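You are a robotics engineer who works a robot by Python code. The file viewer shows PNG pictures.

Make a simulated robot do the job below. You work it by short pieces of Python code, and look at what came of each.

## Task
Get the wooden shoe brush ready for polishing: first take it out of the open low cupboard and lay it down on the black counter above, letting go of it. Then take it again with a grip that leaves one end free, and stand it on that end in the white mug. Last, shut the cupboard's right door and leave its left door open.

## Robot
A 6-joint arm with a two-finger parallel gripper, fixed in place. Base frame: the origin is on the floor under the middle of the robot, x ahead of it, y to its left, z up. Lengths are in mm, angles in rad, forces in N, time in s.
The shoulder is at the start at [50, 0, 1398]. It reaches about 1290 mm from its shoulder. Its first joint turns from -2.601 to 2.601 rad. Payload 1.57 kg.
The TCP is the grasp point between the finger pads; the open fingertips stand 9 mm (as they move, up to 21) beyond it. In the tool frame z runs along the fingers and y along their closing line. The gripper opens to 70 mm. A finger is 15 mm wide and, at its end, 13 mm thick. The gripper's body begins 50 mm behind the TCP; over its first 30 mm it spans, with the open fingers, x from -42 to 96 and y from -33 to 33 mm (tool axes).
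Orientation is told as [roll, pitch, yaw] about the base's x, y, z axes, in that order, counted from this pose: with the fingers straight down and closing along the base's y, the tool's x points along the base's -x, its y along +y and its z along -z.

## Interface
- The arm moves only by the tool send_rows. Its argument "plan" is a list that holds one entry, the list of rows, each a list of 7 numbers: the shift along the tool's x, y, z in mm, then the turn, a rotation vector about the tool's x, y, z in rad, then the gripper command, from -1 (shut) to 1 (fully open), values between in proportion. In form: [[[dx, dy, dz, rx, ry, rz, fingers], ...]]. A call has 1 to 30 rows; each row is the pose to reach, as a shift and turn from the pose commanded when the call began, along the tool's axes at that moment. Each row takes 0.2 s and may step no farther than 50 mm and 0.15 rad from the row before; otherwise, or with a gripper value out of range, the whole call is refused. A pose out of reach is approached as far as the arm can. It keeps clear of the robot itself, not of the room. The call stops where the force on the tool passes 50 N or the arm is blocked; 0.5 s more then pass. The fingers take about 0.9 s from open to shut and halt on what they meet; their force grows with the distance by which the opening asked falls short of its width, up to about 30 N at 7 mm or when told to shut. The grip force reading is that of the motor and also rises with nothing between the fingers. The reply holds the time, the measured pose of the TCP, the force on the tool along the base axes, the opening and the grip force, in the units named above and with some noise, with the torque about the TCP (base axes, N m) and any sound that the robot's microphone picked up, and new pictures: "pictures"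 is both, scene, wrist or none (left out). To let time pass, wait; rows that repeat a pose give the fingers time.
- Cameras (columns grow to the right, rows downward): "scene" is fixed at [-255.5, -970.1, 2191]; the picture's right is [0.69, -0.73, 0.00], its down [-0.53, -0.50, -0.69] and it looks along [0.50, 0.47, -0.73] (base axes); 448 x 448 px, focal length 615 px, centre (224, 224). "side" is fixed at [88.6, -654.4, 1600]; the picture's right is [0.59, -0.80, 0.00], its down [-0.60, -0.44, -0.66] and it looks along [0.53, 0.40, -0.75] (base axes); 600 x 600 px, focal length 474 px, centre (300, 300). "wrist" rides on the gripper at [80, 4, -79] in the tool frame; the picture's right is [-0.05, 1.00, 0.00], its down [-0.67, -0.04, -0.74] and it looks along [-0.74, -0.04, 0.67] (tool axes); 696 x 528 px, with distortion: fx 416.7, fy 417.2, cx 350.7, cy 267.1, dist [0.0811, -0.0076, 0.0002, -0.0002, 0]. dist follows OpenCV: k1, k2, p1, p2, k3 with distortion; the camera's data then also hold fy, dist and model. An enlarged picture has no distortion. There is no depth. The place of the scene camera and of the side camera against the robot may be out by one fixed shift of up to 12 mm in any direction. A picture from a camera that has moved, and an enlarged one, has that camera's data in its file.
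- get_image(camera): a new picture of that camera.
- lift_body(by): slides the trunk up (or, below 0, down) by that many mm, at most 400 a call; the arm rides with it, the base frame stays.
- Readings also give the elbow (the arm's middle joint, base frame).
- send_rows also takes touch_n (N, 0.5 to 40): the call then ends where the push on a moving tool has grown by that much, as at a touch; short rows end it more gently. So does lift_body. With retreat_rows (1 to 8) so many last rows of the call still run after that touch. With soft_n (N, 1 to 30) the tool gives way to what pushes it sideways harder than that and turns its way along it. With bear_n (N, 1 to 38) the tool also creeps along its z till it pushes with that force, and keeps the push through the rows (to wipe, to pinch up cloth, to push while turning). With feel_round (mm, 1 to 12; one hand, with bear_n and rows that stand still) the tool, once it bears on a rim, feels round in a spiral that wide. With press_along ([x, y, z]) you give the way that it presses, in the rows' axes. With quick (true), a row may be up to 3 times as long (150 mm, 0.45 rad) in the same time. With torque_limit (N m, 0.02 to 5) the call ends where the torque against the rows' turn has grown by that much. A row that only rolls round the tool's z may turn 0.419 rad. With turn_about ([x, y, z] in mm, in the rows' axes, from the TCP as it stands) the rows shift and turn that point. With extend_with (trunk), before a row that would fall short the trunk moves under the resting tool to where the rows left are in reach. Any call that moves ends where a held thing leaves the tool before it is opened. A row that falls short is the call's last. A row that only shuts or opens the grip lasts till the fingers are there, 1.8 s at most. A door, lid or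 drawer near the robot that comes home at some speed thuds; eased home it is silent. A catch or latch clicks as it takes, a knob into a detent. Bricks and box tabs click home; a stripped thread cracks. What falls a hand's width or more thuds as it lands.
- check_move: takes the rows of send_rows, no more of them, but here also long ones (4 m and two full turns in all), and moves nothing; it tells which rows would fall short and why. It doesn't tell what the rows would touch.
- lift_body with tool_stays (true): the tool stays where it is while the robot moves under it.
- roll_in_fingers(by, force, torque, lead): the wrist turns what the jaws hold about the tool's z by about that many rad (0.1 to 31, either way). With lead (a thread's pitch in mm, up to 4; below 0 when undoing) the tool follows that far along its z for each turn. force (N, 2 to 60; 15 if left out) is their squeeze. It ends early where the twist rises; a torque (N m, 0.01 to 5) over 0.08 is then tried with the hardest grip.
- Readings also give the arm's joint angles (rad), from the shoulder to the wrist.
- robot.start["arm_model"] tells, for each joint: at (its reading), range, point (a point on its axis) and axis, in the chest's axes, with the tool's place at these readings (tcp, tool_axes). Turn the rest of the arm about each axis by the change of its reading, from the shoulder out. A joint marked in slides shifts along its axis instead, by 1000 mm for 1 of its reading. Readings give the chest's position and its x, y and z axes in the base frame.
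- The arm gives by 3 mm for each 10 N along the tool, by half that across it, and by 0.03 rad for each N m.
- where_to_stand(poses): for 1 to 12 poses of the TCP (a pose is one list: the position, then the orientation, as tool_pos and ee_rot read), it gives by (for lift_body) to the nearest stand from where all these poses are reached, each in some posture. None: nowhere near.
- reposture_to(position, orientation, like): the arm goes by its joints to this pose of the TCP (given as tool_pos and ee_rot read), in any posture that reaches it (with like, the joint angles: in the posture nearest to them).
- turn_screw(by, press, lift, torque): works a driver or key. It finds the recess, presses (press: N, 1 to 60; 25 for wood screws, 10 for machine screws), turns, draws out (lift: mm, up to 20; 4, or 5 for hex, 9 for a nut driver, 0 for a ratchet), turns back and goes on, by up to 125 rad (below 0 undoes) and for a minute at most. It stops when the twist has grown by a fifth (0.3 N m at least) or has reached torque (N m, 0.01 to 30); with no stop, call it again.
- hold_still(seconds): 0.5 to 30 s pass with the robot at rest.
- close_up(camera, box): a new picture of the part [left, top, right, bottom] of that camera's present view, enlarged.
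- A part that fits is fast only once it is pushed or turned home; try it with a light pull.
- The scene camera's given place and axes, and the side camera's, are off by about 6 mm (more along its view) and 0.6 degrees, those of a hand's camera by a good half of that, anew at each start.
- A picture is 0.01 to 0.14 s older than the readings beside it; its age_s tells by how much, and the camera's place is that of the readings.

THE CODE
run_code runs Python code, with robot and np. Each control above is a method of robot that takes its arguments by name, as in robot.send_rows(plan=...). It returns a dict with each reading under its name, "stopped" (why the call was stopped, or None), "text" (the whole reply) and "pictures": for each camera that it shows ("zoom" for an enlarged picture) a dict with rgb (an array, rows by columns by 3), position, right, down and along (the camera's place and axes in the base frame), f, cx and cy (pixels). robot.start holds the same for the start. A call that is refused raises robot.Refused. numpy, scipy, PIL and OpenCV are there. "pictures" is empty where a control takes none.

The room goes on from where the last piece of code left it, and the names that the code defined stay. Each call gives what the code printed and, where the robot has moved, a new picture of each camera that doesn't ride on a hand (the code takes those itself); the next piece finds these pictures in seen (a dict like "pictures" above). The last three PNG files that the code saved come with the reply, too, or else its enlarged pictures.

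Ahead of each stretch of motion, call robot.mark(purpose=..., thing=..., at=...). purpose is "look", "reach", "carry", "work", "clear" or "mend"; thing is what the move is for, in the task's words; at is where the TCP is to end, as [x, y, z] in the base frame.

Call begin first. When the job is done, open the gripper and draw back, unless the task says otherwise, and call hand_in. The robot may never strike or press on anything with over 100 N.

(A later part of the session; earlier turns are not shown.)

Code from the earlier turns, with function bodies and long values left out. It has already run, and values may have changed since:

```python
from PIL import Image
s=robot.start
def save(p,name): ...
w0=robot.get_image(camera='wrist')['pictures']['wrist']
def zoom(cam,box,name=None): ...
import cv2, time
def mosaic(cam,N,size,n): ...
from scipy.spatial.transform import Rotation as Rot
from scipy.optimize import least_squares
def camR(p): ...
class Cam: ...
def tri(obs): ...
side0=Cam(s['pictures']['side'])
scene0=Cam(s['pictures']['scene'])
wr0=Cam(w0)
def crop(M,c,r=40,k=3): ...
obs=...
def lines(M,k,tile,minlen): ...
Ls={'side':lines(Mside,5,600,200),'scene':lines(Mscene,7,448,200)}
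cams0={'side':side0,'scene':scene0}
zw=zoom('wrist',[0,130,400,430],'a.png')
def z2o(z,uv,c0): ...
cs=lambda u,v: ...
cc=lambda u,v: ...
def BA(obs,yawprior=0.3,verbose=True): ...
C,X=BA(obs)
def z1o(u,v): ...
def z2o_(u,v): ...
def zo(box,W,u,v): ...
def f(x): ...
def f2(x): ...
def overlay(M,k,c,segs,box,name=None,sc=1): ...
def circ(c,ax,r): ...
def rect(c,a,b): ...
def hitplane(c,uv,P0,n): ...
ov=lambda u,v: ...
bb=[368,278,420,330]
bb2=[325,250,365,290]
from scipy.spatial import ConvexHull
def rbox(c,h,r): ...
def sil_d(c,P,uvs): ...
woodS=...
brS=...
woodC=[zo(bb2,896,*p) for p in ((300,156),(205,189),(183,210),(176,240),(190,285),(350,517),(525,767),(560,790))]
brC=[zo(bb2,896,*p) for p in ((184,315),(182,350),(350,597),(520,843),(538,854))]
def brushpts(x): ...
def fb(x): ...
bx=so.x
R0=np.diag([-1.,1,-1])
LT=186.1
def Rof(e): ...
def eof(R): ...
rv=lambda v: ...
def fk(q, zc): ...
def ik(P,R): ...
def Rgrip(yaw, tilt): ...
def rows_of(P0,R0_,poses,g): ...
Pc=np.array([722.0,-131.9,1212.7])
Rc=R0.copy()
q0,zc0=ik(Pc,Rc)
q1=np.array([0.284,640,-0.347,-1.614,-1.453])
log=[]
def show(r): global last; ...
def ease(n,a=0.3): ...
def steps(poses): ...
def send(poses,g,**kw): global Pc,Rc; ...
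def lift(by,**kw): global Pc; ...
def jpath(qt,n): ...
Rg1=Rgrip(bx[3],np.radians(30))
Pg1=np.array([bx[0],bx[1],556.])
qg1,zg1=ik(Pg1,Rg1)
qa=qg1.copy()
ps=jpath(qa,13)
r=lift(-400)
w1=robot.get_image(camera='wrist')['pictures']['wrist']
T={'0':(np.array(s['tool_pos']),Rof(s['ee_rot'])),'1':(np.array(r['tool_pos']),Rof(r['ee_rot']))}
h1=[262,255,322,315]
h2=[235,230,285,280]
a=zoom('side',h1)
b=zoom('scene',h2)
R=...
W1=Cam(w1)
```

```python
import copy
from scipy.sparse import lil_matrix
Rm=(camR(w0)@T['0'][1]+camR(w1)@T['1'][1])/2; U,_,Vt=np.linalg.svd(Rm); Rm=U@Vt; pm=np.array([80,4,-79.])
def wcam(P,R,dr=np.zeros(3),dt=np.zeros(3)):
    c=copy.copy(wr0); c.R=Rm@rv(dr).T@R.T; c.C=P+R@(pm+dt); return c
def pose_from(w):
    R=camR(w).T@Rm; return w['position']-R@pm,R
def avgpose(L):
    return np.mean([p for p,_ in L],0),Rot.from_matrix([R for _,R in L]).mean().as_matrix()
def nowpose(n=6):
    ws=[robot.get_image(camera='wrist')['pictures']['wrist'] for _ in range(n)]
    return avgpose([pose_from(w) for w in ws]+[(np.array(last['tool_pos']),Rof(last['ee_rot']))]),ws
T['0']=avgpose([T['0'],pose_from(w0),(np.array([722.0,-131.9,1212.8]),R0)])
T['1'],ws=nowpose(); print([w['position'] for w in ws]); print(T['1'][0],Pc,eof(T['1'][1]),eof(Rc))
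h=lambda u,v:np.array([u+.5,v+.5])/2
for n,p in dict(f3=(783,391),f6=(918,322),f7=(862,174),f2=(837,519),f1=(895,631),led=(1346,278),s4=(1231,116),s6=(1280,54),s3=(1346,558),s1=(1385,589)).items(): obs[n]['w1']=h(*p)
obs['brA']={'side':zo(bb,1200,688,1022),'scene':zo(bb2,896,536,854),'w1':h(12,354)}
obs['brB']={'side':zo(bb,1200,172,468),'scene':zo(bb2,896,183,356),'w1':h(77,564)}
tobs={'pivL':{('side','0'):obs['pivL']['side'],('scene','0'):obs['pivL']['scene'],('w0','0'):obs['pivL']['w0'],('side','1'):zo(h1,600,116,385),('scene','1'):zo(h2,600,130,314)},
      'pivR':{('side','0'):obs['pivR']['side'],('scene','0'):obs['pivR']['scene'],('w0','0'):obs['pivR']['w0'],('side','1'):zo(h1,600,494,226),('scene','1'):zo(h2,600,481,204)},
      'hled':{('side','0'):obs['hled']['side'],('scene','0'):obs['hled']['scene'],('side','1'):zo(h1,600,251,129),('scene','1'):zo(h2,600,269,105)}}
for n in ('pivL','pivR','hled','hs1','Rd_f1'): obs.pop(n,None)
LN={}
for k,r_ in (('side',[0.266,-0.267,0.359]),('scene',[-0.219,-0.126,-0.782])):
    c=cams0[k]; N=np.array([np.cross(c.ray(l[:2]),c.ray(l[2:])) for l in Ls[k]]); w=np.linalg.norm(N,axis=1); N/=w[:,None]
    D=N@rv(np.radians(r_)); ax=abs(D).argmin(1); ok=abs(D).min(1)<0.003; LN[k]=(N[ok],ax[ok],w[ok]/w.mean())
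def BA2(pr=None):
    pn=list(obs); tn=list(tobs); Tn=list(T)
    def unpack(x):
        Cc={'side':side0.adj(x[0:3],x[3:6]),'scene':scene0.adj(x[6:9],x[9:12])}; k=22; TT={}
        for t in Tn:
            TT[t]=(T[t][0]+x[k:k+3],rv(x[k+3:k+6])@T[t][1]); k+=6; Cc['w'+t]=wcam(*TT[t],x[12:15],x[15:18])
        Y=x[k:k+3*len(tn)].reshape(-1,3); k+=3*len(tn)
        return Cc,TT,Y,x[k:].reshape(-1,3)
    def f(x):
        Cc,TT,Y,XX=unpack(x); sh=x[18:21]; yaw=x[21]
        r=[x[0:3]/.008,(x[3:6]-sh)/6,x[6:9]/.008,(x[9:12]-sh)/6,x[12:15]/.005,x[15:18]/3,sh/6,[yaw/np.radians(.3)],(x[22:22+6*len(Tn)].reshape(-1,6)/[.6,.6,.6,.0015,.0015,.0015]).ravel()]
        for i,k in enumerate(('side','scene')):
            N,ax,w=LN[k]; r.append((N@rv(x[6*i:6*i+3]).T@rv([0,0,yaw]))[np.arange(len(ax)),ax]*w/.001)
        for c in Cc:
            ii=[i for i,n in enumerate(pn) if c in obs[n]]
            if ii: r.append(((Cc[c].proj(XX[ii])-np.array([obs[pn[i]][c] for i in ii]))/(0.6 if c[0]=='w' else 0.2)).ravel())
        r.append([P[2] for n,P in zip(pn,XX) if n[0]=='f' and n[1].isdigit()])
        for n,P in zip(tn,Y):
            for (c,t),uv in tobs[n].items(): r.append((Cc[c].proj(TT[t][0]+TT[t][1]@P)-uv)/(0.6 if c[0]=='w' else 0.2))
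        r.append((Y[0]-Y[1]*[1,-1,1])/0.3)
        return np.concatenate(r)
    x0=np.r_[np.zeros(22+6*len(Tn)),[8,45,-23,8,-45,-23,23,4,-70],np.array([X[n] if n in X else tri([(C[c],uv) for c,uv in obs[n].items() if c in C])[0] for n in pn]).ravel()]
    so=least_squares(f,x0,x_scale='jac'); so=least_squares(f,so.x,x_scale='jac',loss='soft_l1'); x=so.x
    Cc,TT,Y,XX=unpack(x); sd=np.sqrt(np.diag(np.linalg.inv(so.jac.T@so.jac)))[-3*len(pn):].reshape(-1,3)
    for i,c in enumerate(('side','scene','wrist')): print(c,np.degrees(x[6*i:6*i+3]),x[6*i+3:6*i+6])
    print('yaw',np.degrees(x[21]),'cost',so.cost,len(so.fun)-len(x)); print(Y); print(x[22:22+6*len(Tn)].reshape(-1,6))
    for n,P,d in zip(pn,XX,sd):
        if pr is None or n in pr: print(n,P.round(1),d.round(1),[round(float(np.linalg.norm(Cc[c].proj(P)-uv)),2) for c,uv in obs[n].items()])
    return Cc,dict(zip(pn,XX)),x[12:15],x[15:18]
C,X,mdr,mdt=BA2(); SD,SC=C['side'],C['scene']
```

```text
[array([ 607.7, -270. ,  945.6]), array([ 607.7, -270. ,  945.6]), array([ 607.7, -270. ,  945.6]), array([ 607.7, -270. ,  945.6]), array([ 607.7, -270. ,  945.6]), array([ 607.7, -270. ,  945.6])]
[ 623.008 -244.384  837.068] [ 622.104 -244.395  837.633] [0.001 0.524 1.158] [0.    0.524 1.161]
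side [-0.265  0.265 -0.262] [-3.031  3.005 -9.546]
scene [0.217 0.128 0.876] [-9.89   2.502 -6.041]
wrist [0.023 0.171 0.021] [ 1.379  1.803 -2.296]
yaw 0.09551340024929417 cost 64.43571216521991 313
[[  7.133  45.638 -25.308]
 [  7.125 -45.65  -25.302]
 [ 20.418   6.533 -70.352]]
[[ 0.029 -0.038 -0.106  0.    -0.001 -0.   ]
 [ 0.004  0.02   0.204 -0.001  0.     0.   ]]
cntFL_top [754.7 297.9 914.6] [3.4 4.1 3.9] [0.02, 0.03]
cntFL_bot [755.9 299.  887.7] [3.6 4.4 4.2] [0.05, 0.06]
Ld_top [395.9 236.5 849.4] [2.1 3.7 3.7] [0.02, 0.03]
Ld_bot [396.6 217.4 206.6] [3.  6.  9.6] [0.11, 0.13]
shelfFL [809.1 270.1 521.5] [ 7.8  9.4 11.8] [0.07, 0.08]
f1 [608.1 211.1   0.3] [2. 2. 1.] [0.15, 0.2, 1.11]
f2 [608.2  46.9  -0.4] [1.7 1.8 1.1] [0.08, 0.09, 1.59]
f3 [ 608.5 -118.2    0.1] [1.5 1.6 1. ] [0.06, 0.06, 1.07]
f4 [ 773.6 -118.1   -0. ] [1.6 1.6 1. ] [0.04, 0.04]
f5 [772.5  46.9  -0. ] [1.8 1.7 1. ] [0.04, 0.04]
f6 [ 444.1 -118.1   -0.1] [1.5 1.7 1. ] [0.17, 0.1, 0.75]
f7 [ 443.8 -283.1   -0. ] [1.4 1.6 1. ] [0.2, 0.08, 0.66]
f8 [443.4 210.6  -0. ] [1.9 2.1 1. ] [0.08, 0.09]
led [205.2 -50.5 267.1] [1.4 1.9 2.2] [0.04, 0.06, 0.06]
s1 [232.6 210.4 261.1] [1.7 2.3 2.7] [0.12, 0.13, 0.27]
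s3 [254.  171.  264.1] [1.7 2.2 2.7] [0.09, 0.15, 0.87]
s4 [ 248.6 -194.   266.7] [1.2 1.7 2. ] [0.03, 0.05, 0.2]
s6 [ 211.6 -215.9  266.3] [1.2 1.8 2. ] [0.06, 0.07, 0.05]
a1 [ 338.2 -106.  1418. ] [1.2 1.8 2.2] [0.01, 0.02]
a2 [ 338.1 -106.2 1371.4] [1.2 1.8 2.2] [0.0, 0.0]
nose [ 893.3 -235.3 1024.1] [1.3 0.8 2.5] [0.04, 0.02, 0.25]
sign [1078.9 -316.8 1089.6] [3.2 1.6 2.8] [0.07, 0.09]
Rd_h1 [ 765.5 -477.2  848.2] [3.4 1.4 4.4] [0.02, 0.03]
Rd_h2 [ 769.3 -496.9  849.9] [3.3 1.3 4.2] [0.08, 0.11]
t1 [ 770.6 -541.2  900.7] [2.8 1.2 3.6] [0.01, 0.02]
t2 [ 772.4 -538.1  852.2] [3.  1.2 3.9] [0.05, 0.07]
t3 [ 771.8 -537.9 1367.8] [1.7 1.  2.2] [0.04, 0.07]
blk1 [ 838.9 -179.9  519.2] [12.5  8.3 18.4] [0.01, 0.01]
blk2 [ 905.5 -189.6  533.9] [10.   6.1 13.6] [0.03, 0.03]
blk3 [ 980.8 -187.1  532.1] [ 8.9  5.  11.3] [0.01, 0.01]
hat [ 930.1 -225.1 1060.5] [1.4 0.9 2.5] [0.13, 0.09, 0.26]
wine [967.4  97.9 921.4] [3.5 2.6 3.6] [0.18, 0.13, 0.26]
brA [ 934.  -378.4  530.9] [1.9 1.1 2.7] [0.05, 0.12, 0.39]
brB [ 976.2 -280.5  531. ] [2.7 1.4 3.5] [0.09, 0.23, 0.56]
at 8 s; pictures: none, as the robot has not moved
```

```python
def fb(x):
    w,b=brushpts(x)
    return np.r_[sil_d(SD,w,woodS)/.15,sil_d(SD,b,brS)/.15,sil_d(SC,w,woodC)/.3,sil_d(SC,b,brC)/.3,(x[2]-530)/1.5,(x[9]-x[10])/1]
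bx=least_squares(fb,bx,x_scale='jac').x; print(bx)
Rg1=Rgrip(bx[3],np.radians(30)); u=-np.array([np.cos(bx[3]),np.sin(bx[3]),0])
Pg1=np.array([bx[0],bx[1],558.])-2*u
robot.mark(purpose='reach',thing='wooden shoe brush',at=[float(v) for v in Pg1])
r=lift(594-Pc[2]); assert not r['stopped']
w2=robot.get_image(camera='wrist')['pictures']['wrist']; save(w2,'b.png')
ps=jpath(ik(Pg1,Rg1)[0],14); print(steps(ps))
r=send(ps,1)
w3=robot.get_image(camera='wrist')['pictures']['wrist']
def wview(w,name,polys=(),pose=None):
    pose=pose or avgpose([pose_from(w),(np.array(last['tool_pos']),Rof(last['ee_rot']))]); c=wcam(*pose,mdr,mdt)
    im=cv2.resize(w['rgb'],None,fx=2,fy=2,interpolation=cv2.INTER_CUBIC)
    for P in polys:
        p=c.proj(P)*2-.5; cv2.polylines(im,[np.round(p[ConvexHull(p).vertices]).astype(np.int32)],True,(255,0,0),1,cv2.LINE_AA)
    Image.fromarray(im).save(name); return c
W3=wview(w3,'a.png',brushpts(bx)[:1])
```

```text
[ 971.397 -335.77   529.948    1.16   119.845   44.173   35.989   17.005    8.472    5.236    3.974]
time_s: 11.2
tool_pos: [622.3, -243.6, 592.8]
ee_rot: [0.001, 0.523, 1.158]
wrist_force: [0.5, -0.2, -1.3]
moment: [0.01, 0.03, 0.03]
width: 69.3
gripper_force: 0.0
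joint angles: [0.255, 0.0, 0.084, 0.066, -0.518, -1.651, -1.435]
elbow: [563.8, -133.5, 756.2]
trunk travel left (down, up): [-250.0, 720.0]
chest position: [-0.3, 0.1, 754.3]
chest axes: [[1.0, -0.0001, 0.0], [0.0001, 1.0, 0.0], [0.0, 0.0, 1.0]]
  err [ 0.196  0.795 -1.2  ] [ 0.001  0.001 -0.004]  q (array([  0.254, 630.44 ,  -0.517,  -1.651,  -1.433]), np.float64(754.0229342070369))
(np.float64(33.008189956922514), 7.53525938568455e-05)
time_s: 14.4
tool_pos: [972.3, -333.6, 594.1]
ee_rot: [0.001, 0.521, 1.159]
wrist_force: [0.1, -0.1, 0.3]
moment: [0.02, 0.0, 0.01]
width: 69.3
gripper_force: 0.2
joint angles: [0.253, 0.0, 0.264, 0.248, -0.517, -1.651, -1.433]
elbow: [912.6, -224.1, 754.9]
joints allow a turn about the tool's z of: [4.363, -1.571]
trunk travel left (down, up): [-250.0, 720.0]
chest position: [-0.2, 0.1, 754.3]
chest axes: [[1.0, -0.0001, -0.0002], [0.0001, 1.0, 0.0], [0.0002, 0.0, 1.0]]
  err [0.105 0.336 0.1  ] [ 0.003 -0.    -0.002]  q (array([  0.253, 991.683,  -0.515,  -1.65 ,  -1.433]), np.float64(755.5085185049087))
at 14 s; pictures: scene, side, b.png, a.png
```

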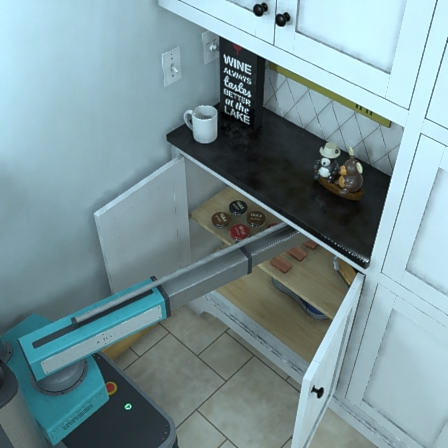

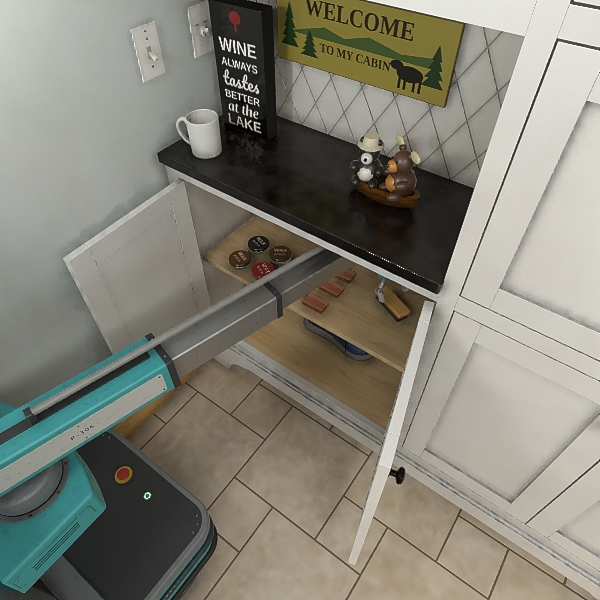

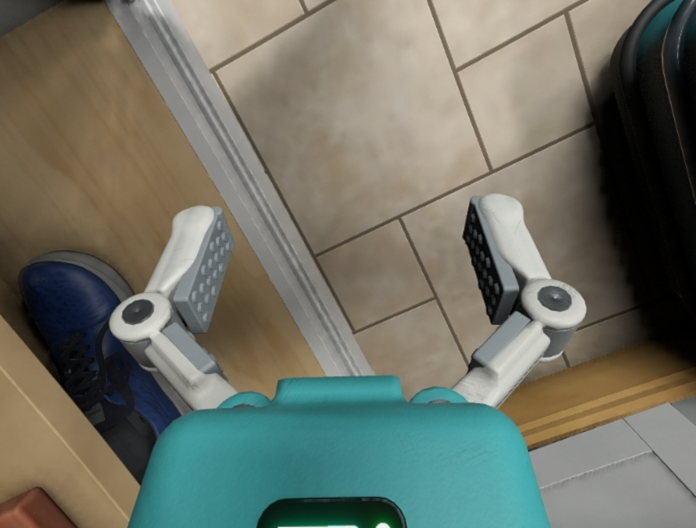

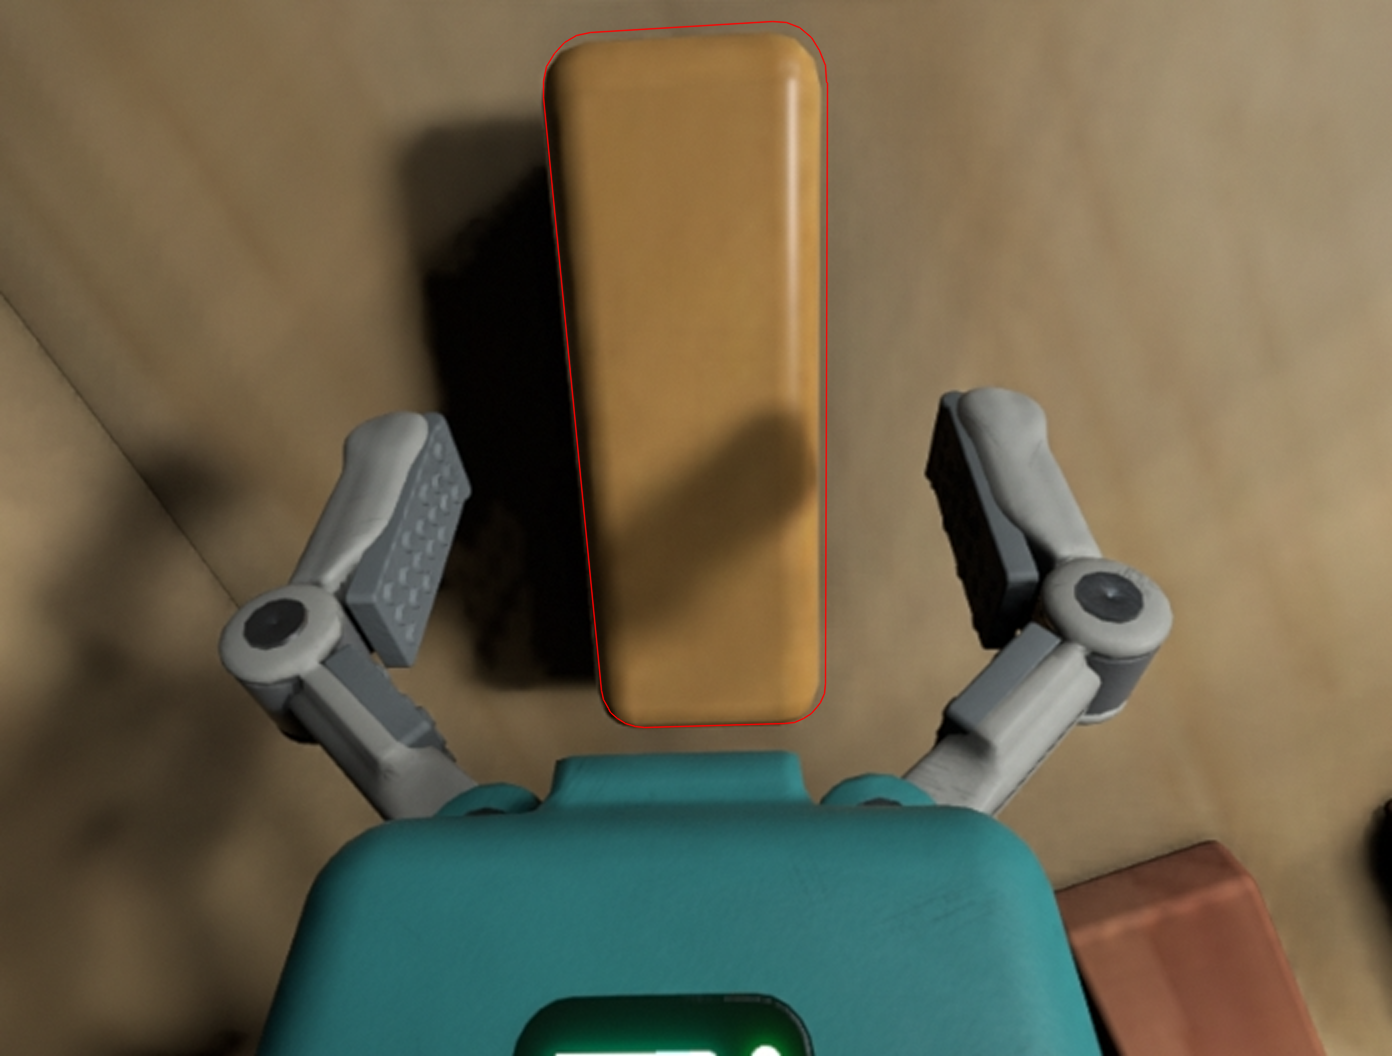

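```python
Pg1[2]=557.
robot.mark(purpose='reach',thing='wooden shoe brush',at=[float(v) for v in Pg1])
r=lift(557-Pc[2]); assert not r['stopped']
r=send([(Pc,Rc)],-1)
w4=robot.get_image(camera='wrist')['pictures']['wrist']
bx2=bx.copy(); bx2[2]=528
W4=wview(w4,'a.png',brushpts(bx2)[:1]); zoom('side',[350,260,440,350],'b.png');
```

```text
time_s: 15.3
tool_pos: [972.8, -333.5, 555.6]
ee_rot: [0.0, 0.523, 1.159]
wrist_force: [-0.4, 0.6, -0.3]
moment: [0.01, -0.02, 0.03]
width: 69.3
gripper_force: 0.0
joint angles: [0.253, 0.0, 0.264, 0.248, -0.518, -1.651, -1.433]
elbow: [913.3, -221.8, 715.2]
trunk travel left (down, up): [-213.0, 757.0]
chest position: [0.3, -0.4, 716.5]
chest axes: [[1.0, -0.0001, -0.0002], [0.0001, 1.0, 0.0], [0.0002, 0.0, 1.0]]
  err [ 0.605  0.436 -1.4  ] [ 0.001 -0.    -0.001]  q (array([  0.253, 992.009,  -0.518,  -1.65 ,  -1.433]), np.float64(716.8230148185376))
time_s: 16.6
tool_pos: [972.2, -333.9, 556.1]
ee_rot: [0.001, 0.526, 1.159]
wrist_force: [-0.1, -0.4, 2.7]
mean force: [0.13, -0.14, 0.77]
moment: [0.0, -0.03, -0.01]
width: 43.4
gripper_force: 29.8
joint angles: [0.253, 0.0, 0.264, 0.25, -0.518, -1.651, -1.433]
elbow: [913.3, -221.8, 715.2]
joints allow a turn about the tool's z of: [4.363, -1.571]
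trunk travel left (down, up): [-213.0, 757.0]
chest position: [0.0, -0.4, 717.0]
chest axes: [[1.0, -0.0001, 0.0001], [0.0001, 1.0, -0.0001], [-0.0001, 0.0001, 1.0]]
  err [ 0.005  0.036 -0.9  ] [-0.002  0.002 -0.002]  q (array([  0.253, 991.789,  -0.52 ,  -1.651,  -1.433]), np.float64(717.0433488213116))
at 17 s; pictures: scene, side, a.png, b.png
```

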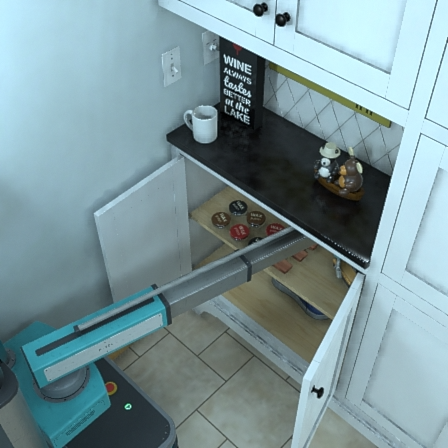

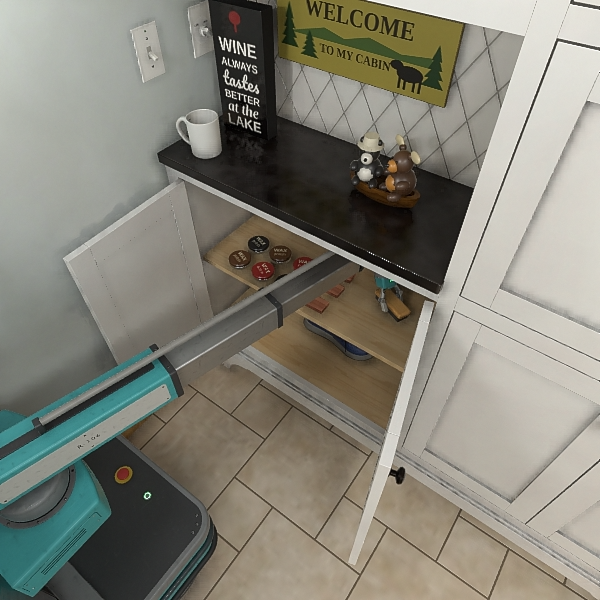

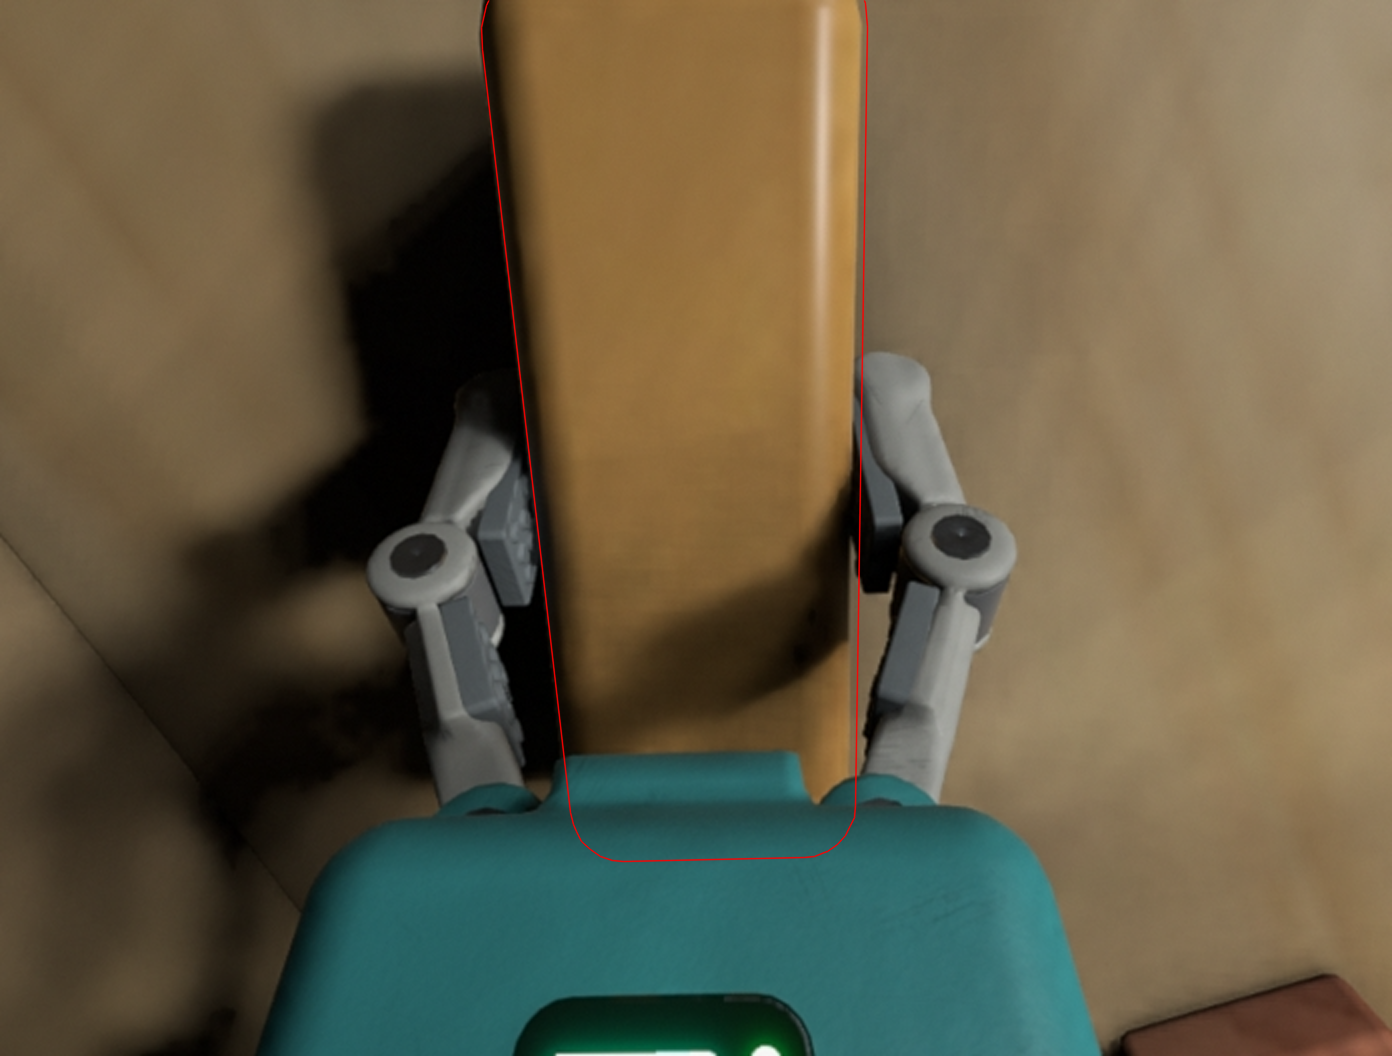

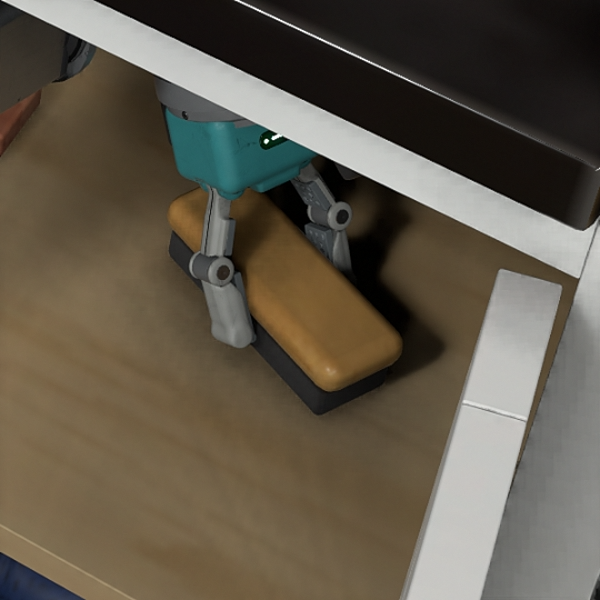

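```python
for a,b in (((712,362),(474,113)),((748,367),(406,127)),((788,397),(298,113)),((767,375),(370,135))):
    print('foot',tri([(SD,np.array(a)/2),(C['w0'],z2o(zw,b,wr0))]))
print('canoe',[C['w0'].hit(z2o(zw,b,wr0),945).round(0) for b in ((260,135),(320,97),(400,89),(490,102),(533,150))])
Pput=np.array([808,-150,949.])
robot.mark(purpose='carry',thing='wooden shoe brush',at=[float(v) for v in Pput])
r=lift(30); assert not r['stopped']
q,zc=ik(Pc,Rc); qo=q.copy(); qo[1]=635
ps=jpath(qo,14); print(steps(ps))
r=send(ps,-1); assert not r['stopped'] and r['width']>38
r=lift(395)
w5=robot.get_image(camera='wrist')['pictures']['wrist']; W5=wview(w5,'a.png'); zoom('side',[200,130,360,290],'b.png');
```

```text
foot (array([ 902.553, -212.408,  956.446]), [0.21, 0.46])
foot (array([ 909.528, -253.483,  960.883]), [1.14, 2.44])
foot (array([ 897.603, -313.745,  955.509]), [0.07, 0.15])
foot (array([ 915.032, -276.438,  957.906]), [0.48, 1.0])
canoe [array([ 921., -349.,  945.]), array([ 895., -303.,  945.]), array([ 891., -255.,  945.]), array([ 903., -204.,  945.]), array([ 941., -184.,  945.])]
time_s: 17.7
tool_pos: [972.3, -333.1, 585.1]
ee_rot: [0.001, 0.526, 1.159]
wrist_force: [-0.5, -0.4, -0.6]
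moment: [0.01, 0.01, 0.01]
width: 43.4
gripper_force: 29.8
joint angles: [0.253, 0.0, 0.262, 0.248, -0.518, -1.651, -1.433]
elbow: [913.0, -224.2, 749.7]
trunk travel left (down, up): [-243.0, 727.0]
chest position: [-0.5, -1.1, 747.6]
chest axes: [[1.0, 0.0, -0.0003], [0.0, 1.0, 0.0], [0.0003, 0.0, 1.0]]
  err [ 0.105  0.836 -1.9  ] [-0.002  0.002 -0.002]  q (array([  0.252, 991.686,  -0.52 ,  -1.652,  -1.432]), np.float64(746.0433488213116))
(np.float64(32.5581622101033), 0.0)
time_s: 20.9
tool_pos: [626.1, -244.2, 586.7]
ee_rot: [0.001, 0.526, 1.159]
wrist_force: [-0.8, -0.1, -0.9]
moment: [0.0, 0.01, -0.02]
width: 43.4
gripper_force: 29.7
joint angles: [0.255, 0.0, 0.084, 0.07, -0.518, -1.651, -1.435]
elbow: [566.4, -135.2, 747.4]
joints allow a turn about the tool's z of: [4.363, -1.571]
trunk travel left (down, up): [-243.0, 727.0]
chest position: [0.1, 1.2, 747.0]
chest axes: [[1.0, 0.0, -0.0001], [0.0, 1.0, 0.0], [0.0001, 0.0, 1.0]]
  err [-1.022  0.462 -0.3  ] [-0.002  0.002 -0.002]  q (array([  0.252, 634.254,  -0.52 ,  -1.652,  -1.433]), np.float64(747.6433488213116))
time_s: 25.7
tool_pos: [627.7, -244.8, 981.5]
ee_rot: [0.001, 0.526, 1.159]
wrist_force: [0.7, 1.1, -0.5]
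moment: [0.0, 0.0, 0.0]
width: 43.4
gripper_force: 29.3
joint angles: [0.253, 0.0, 0.084, 0.072, -0.518, -1.651, -1.433]
elbow: [565.4, -132.4, 1141.8]
trunk travel left (down, up): [-638.0, 332.0]
chest position: [0.4, 0.5, 1142.7]
chest axes: [[1.0, 0.0, -0.0001], [0.0, 1.0, 0.0], [0.0001, 0.0, 1.0]]
  err [ 0.578 -0.138 -0.5  ] [-0.002  0.002 -0.002]  q (array([  0.253, 635.953,  -0.52 ,  -1.651,  -1.433]), np.float64(1142.4433488213115))
at 26 s; pictures: scene, side, a.png, b.png
```

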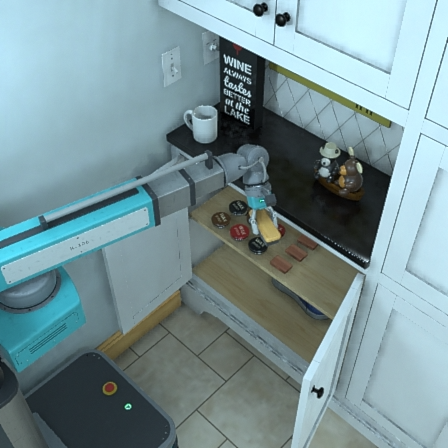

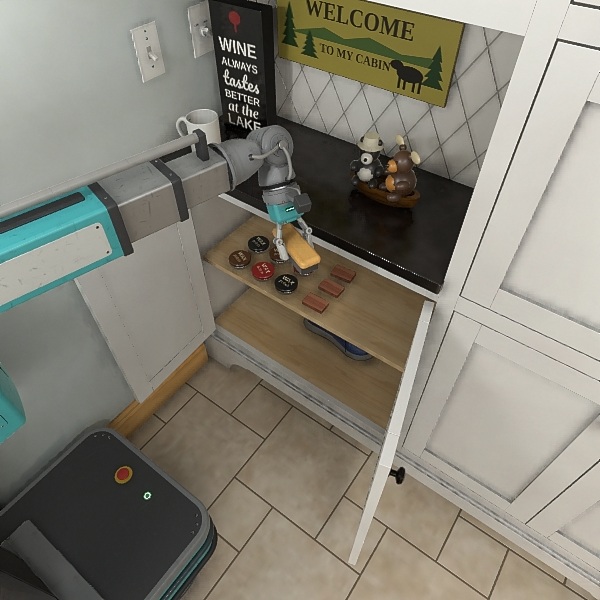

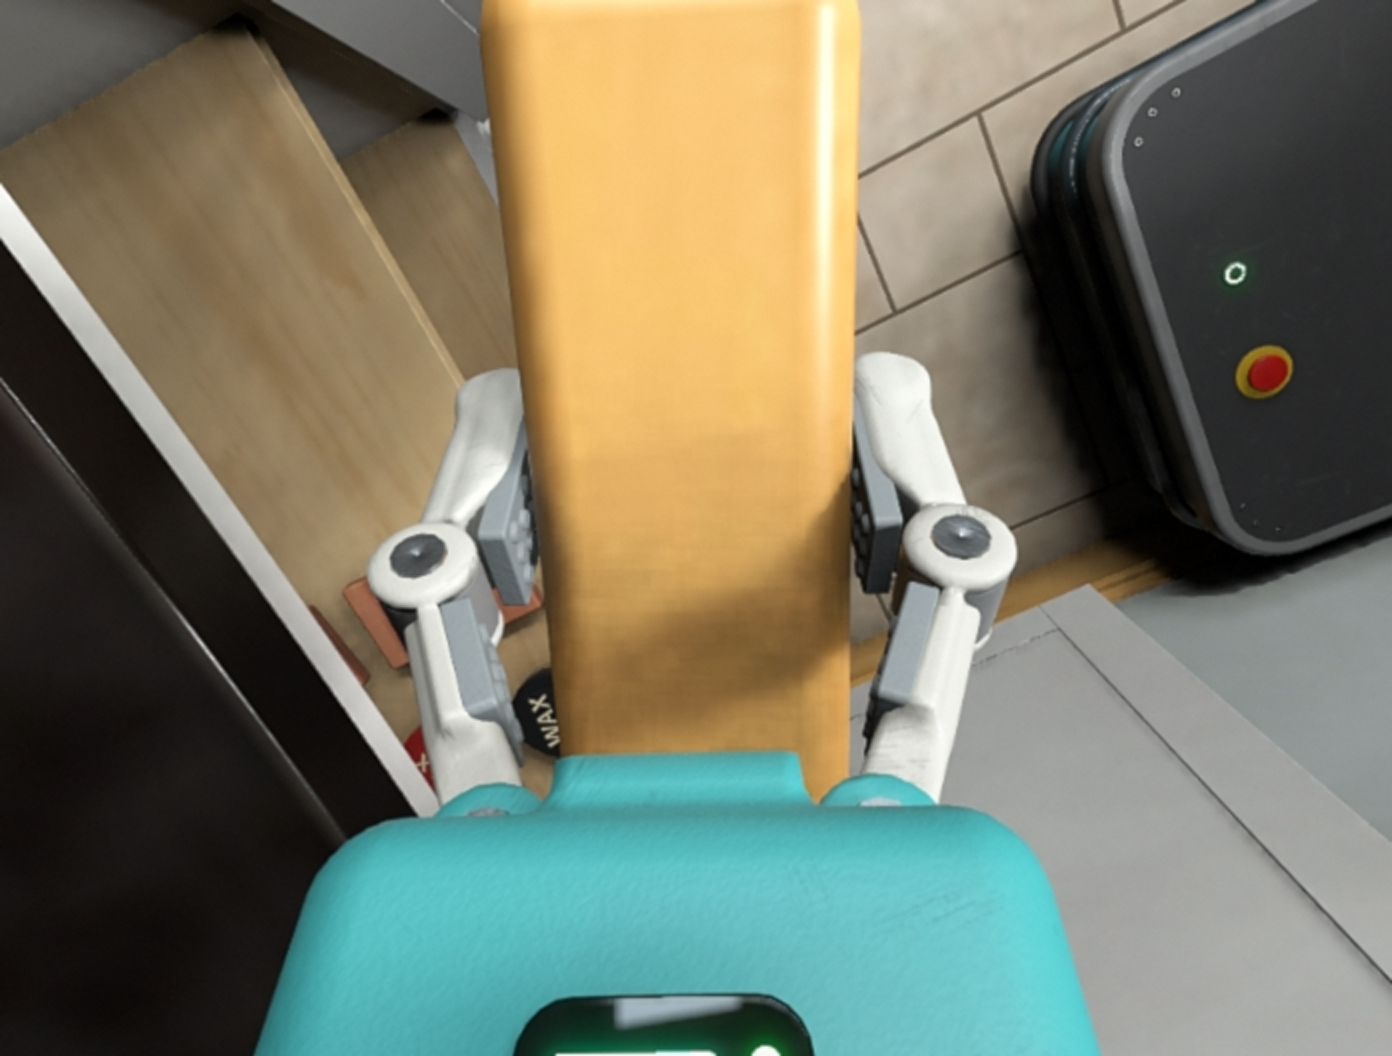

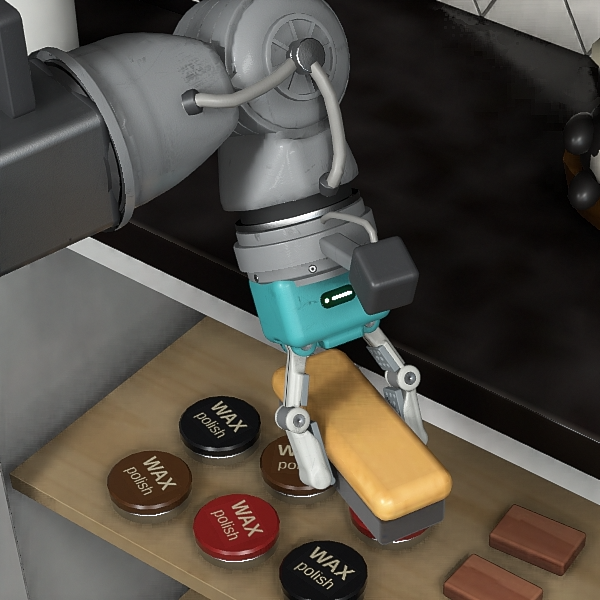

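```python
yawp=np.radians(90)
Pput=np.array([812,-150,948.]); Rp=Rgrip(yawp,np.radians(30))
robot.mark(purpose='carry',thing='wooden shoe brush',at=[float(v) for v in Pput])
ps=jpath(ik(Pput,Rp)[0],10); print(steps(ps))
r=send(ps,-1); assert not r['stopped']
r=lift(947-Pc[2],touch_n=4)
w6=robot.get_image(camera='wrist')['pictures']['wrist']; W6=wview(w6,'a.png'); zoom('side',[260,140,360,240],'b.png');
```

```text
(np.float64(27.06169202751609), 0.05252197886680219)
time_s: 28.0
tool_pos: [811.6, -149.2, 981.0]
ee_rot: [-0.003, 0.522, 1.568]
wrist_force: [0.2, -1.5, -0.7]
moment: [0.03, -0.01, -0.01]
width: 43.4
gripper_force: 30.0
joint angles: [0.073, 0.0, 0.147, 0.134, -0.522, -1.532, -1.632]
elbow: [710.9, -48.6, 1141.2]
joints allow a turn about the tool's z of: [4.538, -1.222]
trunk travel left (down, up): [-638.0, 332.0]
chest position: [0.5, 0.6, 1142.5]
chest axes: [[1.0, 0.0, -0.0001], [0.0, 1.0, -0.0001], [0.0001, 0.0001, 1.0]]
  err [-0.4  0.8 -1. ] [ 0.002 -0.003 -0.001]  q (array([  0.074, 763.865,  -0.521,  -1.533,  -1.632]), np.float64(1142.3151617508565))
time_s: 31.1
tool_pos: [810.3, -150.6, 948.0]
ee_rot: [0.0, 0.525, 1.568]
wrist_force: [0.4, -0.7, 3.4]
moment: [0.0, 0.07, 0.02]
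width: 43.4
gripper_force: 29.6
joint angles: [0.073, 0.0, 0.147, 0.136, -0.524, -1.534, -1.632]
elbow: [713.0, -49.2, 1106.7]
trunk travel left (down, up): [-603.0, 367.0]
chest position: [0.0, -0.7, 1108.5]
chest axes: [[1.0, 0.0, 0.0001], [0.0, 1.0, 0.0], [-0.0001, 0.0, 1.0]]
stopped: the force on the tool changed by as much as was asked; the commanded pose is now the measured one
  err [-1.7 -0.6  0. ] [-0.001  0.    -0.003]  q (array([  0.075, 763.194,  -0.524,  -1.535,  -1.633]), np.float64(1109.0367855360294))
at 31 s; pictures: scene, side, a.png, b.png
```

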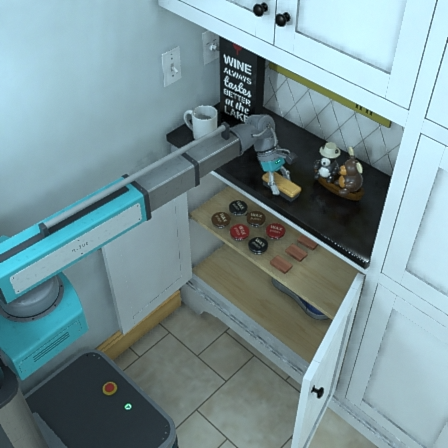

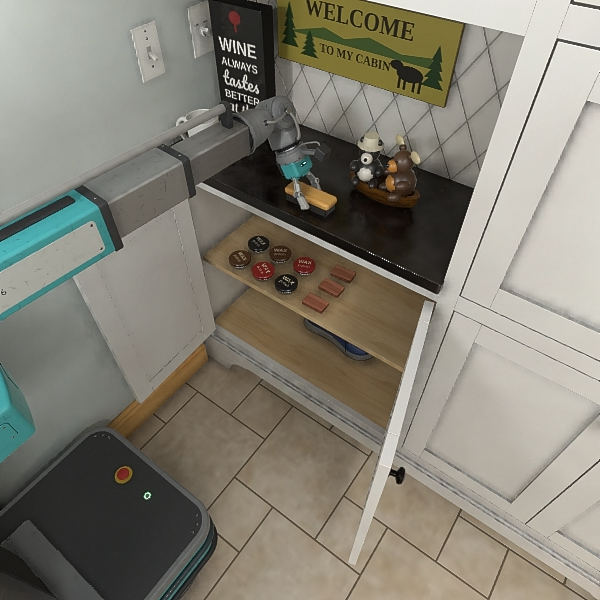

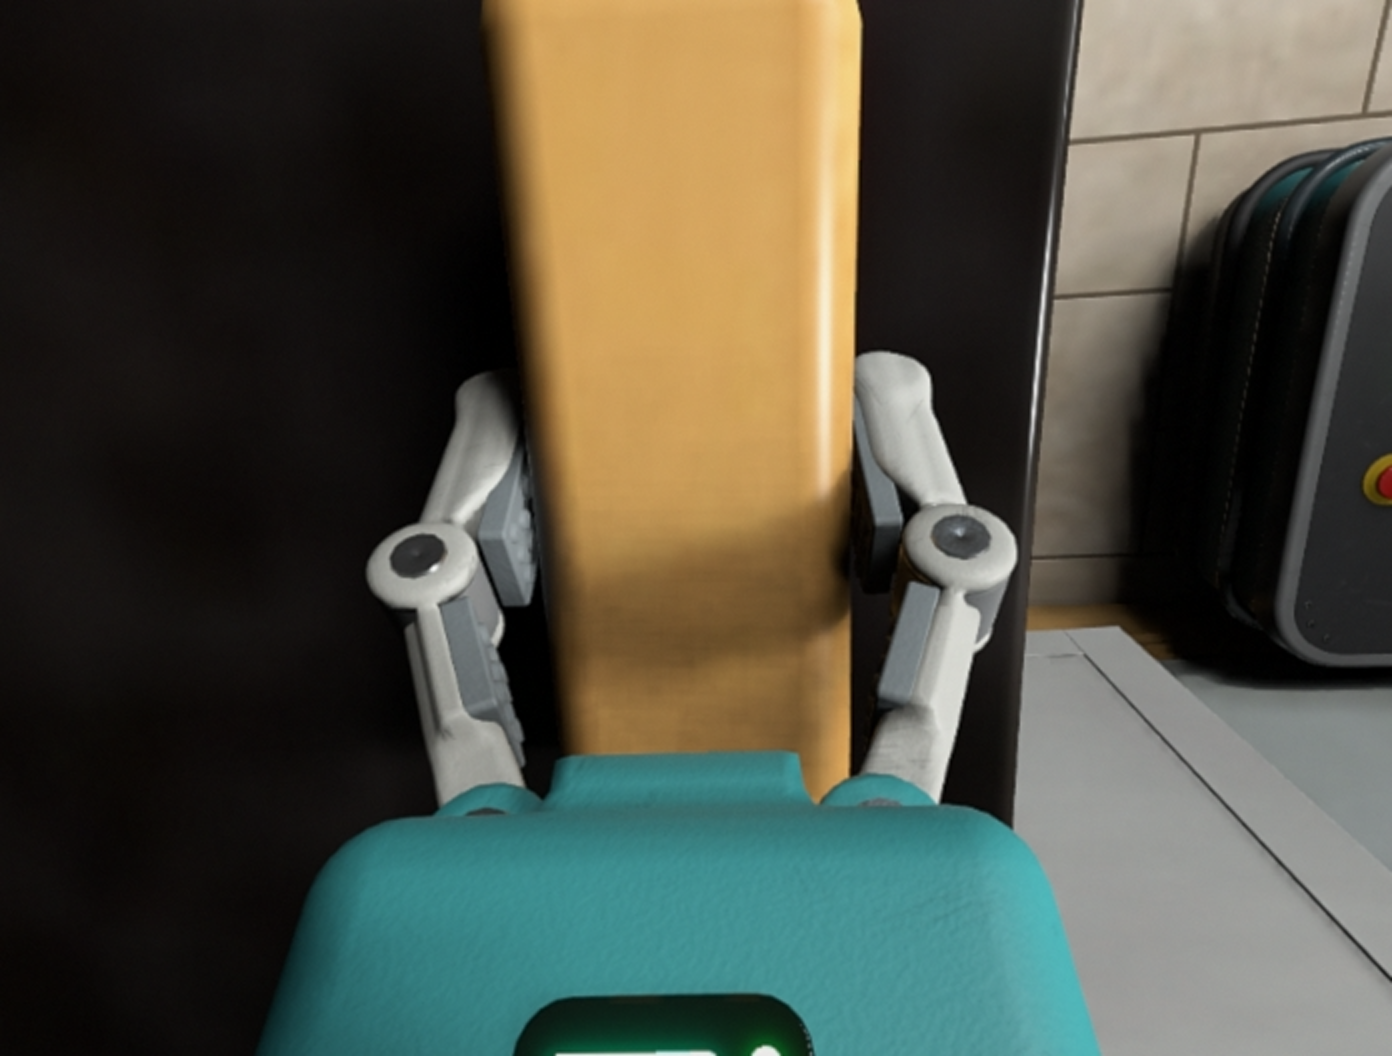

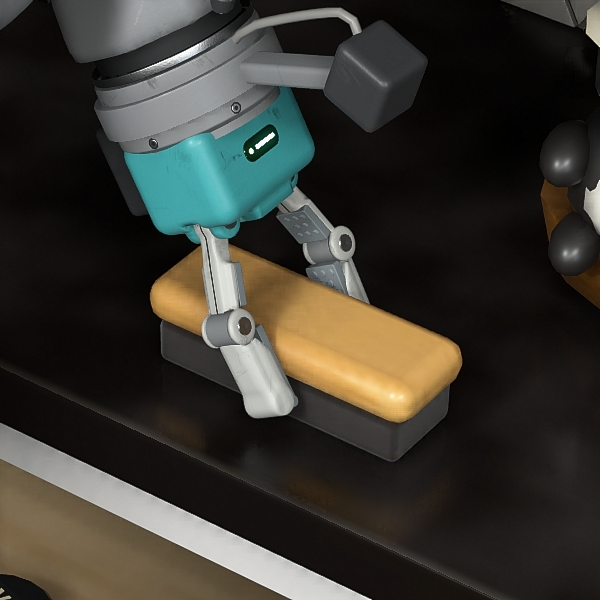

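```python
Pc,Rc=avgpose([pose_from(w6),(np.array(r['tool_pos']),Rof(r['ee_rot'])),(np.array([811.6,-150,948.]),Rgrip(1.568,np.radians(30)))]); print(Pc,eof(Rc))
robot.mark(purpose='clear',thing='wooden shoe brush',at=[float(v) for v in Pc])
r=send([(Pc,Rc)],1); assert not r['stopped']
Pg2=np.array([811.3,-103.5,949.5]); Rg2=Rgrip(1.568,np.radians(50))
robot.mark(purpose='reach',thing='wooden shoe brush',at=[float(v) for v in Pg2])
ps=jpath(ik(Pg2,Rg2)[0],8); print(steps(ps))
r=send(ps,1)
bx3=bx.copy(); bx3[:4]=[811.3,-152.5,920,1.568]
w7=robot.get_image(camera='wrist')['pictures']['wrist']; W7=wview(w7,'a.png',brushpts(bx3)[:1])
def zview(cam,box,name,polys=(),lines_=(),sc=2):
    z=zoom(cam,box); im=cv2.resize(z['rgb'],None,fx=sc,fy=sc,interpolation=cv2.INTER_CUBIC); k=im.shape[1]/(box[2]-box[0]); c=C[cam]
    for P in polys:
        p=(c.proj(P)-box[:2])*k-.5; cv2.polylines(im,[np.round(p[ConvexHull(p).vertices]).astype(np.int32)],True,(255,0,0),1,cv2.LINE_AA)
    for P in lines_:
        p=(c.proj(P)-box[:2])*k-.5; cv2.polylines(im,[np.round(p).astype(np.int32)],False,(0,255,0),1,cv2.LINE_AA)
    Image.fromarray(im).save(name); return z
zview('side',[265,145,345,225],'b.png',brushpts(bx3));
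```

```text
[ 811.192 -150.047  947.628] [-0.     0.524  1.568]
time_s: 32.5
tool_pos: [810.5, -150.6, 947.8]
ee_rot: [0.002, 0.525, 1.568]
wrist_force: [0.3, 0.0, -0.1]
mean force: [-0.07, 0.0, 0.65]
moment: [0.02, 0.03, 0.0]
width: 69.8
gripper_force: 0.1
joint angles: [0.073, 0.0, 0.147, 0.134, -0.524, -1.534, -1.632]
elbow: [713.0, -49.2, 1106.7]
joints allow a turn about the tool's z of: [4.538, -1.222]
trunk travel left (down, up): [-603.0, 367.0]
chest position: [0.3, -0.7, 1108.4]
chest axes: [[1.0, 0.0, -0.0001], [0.0, 1.0, 0.0], [0.0001, 0.0, 1.0]]
  err [-0.692 -0.553  0.172] [-0.001  0.002 -0.001]  q (array([  0.075, 763.765,  -0.524,  -1.537,  -1.633]), np.float64(1108.8364634625655))
(np.float64(10.76051416126723), 0.05592845410209413)
time_s: 34.4
tool_pos: [811.6, -102.7, 988.5]
ee_rot: [0.001, 0.875, 1.566]
wrist_force: [0.4, 0.0, -0.2]
moment: [0.01, -0.01, 0.01]
width: 69.8
gripper_force: 0.1
joint angles: [-0.052, 0.0, 0.147, 0.136, -0.873, -1.613, -1.536]
elbow: [711.1, 31.5, 1109.5]
joints allow a turn about the tool's z of: [4.538, -1.396]
trunk travel left (down, up): [-603.0, 367.0]
chest position: [0.2, -0.6, 1108.6]
chest axes: [[1.0, 0.0, -0.0001], [0.0, 1.0, -0.0001], [0.0001, 0.0001, 1.0]]
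  err [ 0.3    0.8   -0.627] [-0.002  0.001 -0.003]  q (array([ -0.053, 764.042,  -0.874,  -1.616,  -1.534]), np.float64(1107.7894556594422))
at 34 s; pictures: scene, side, a.png, b.png
```

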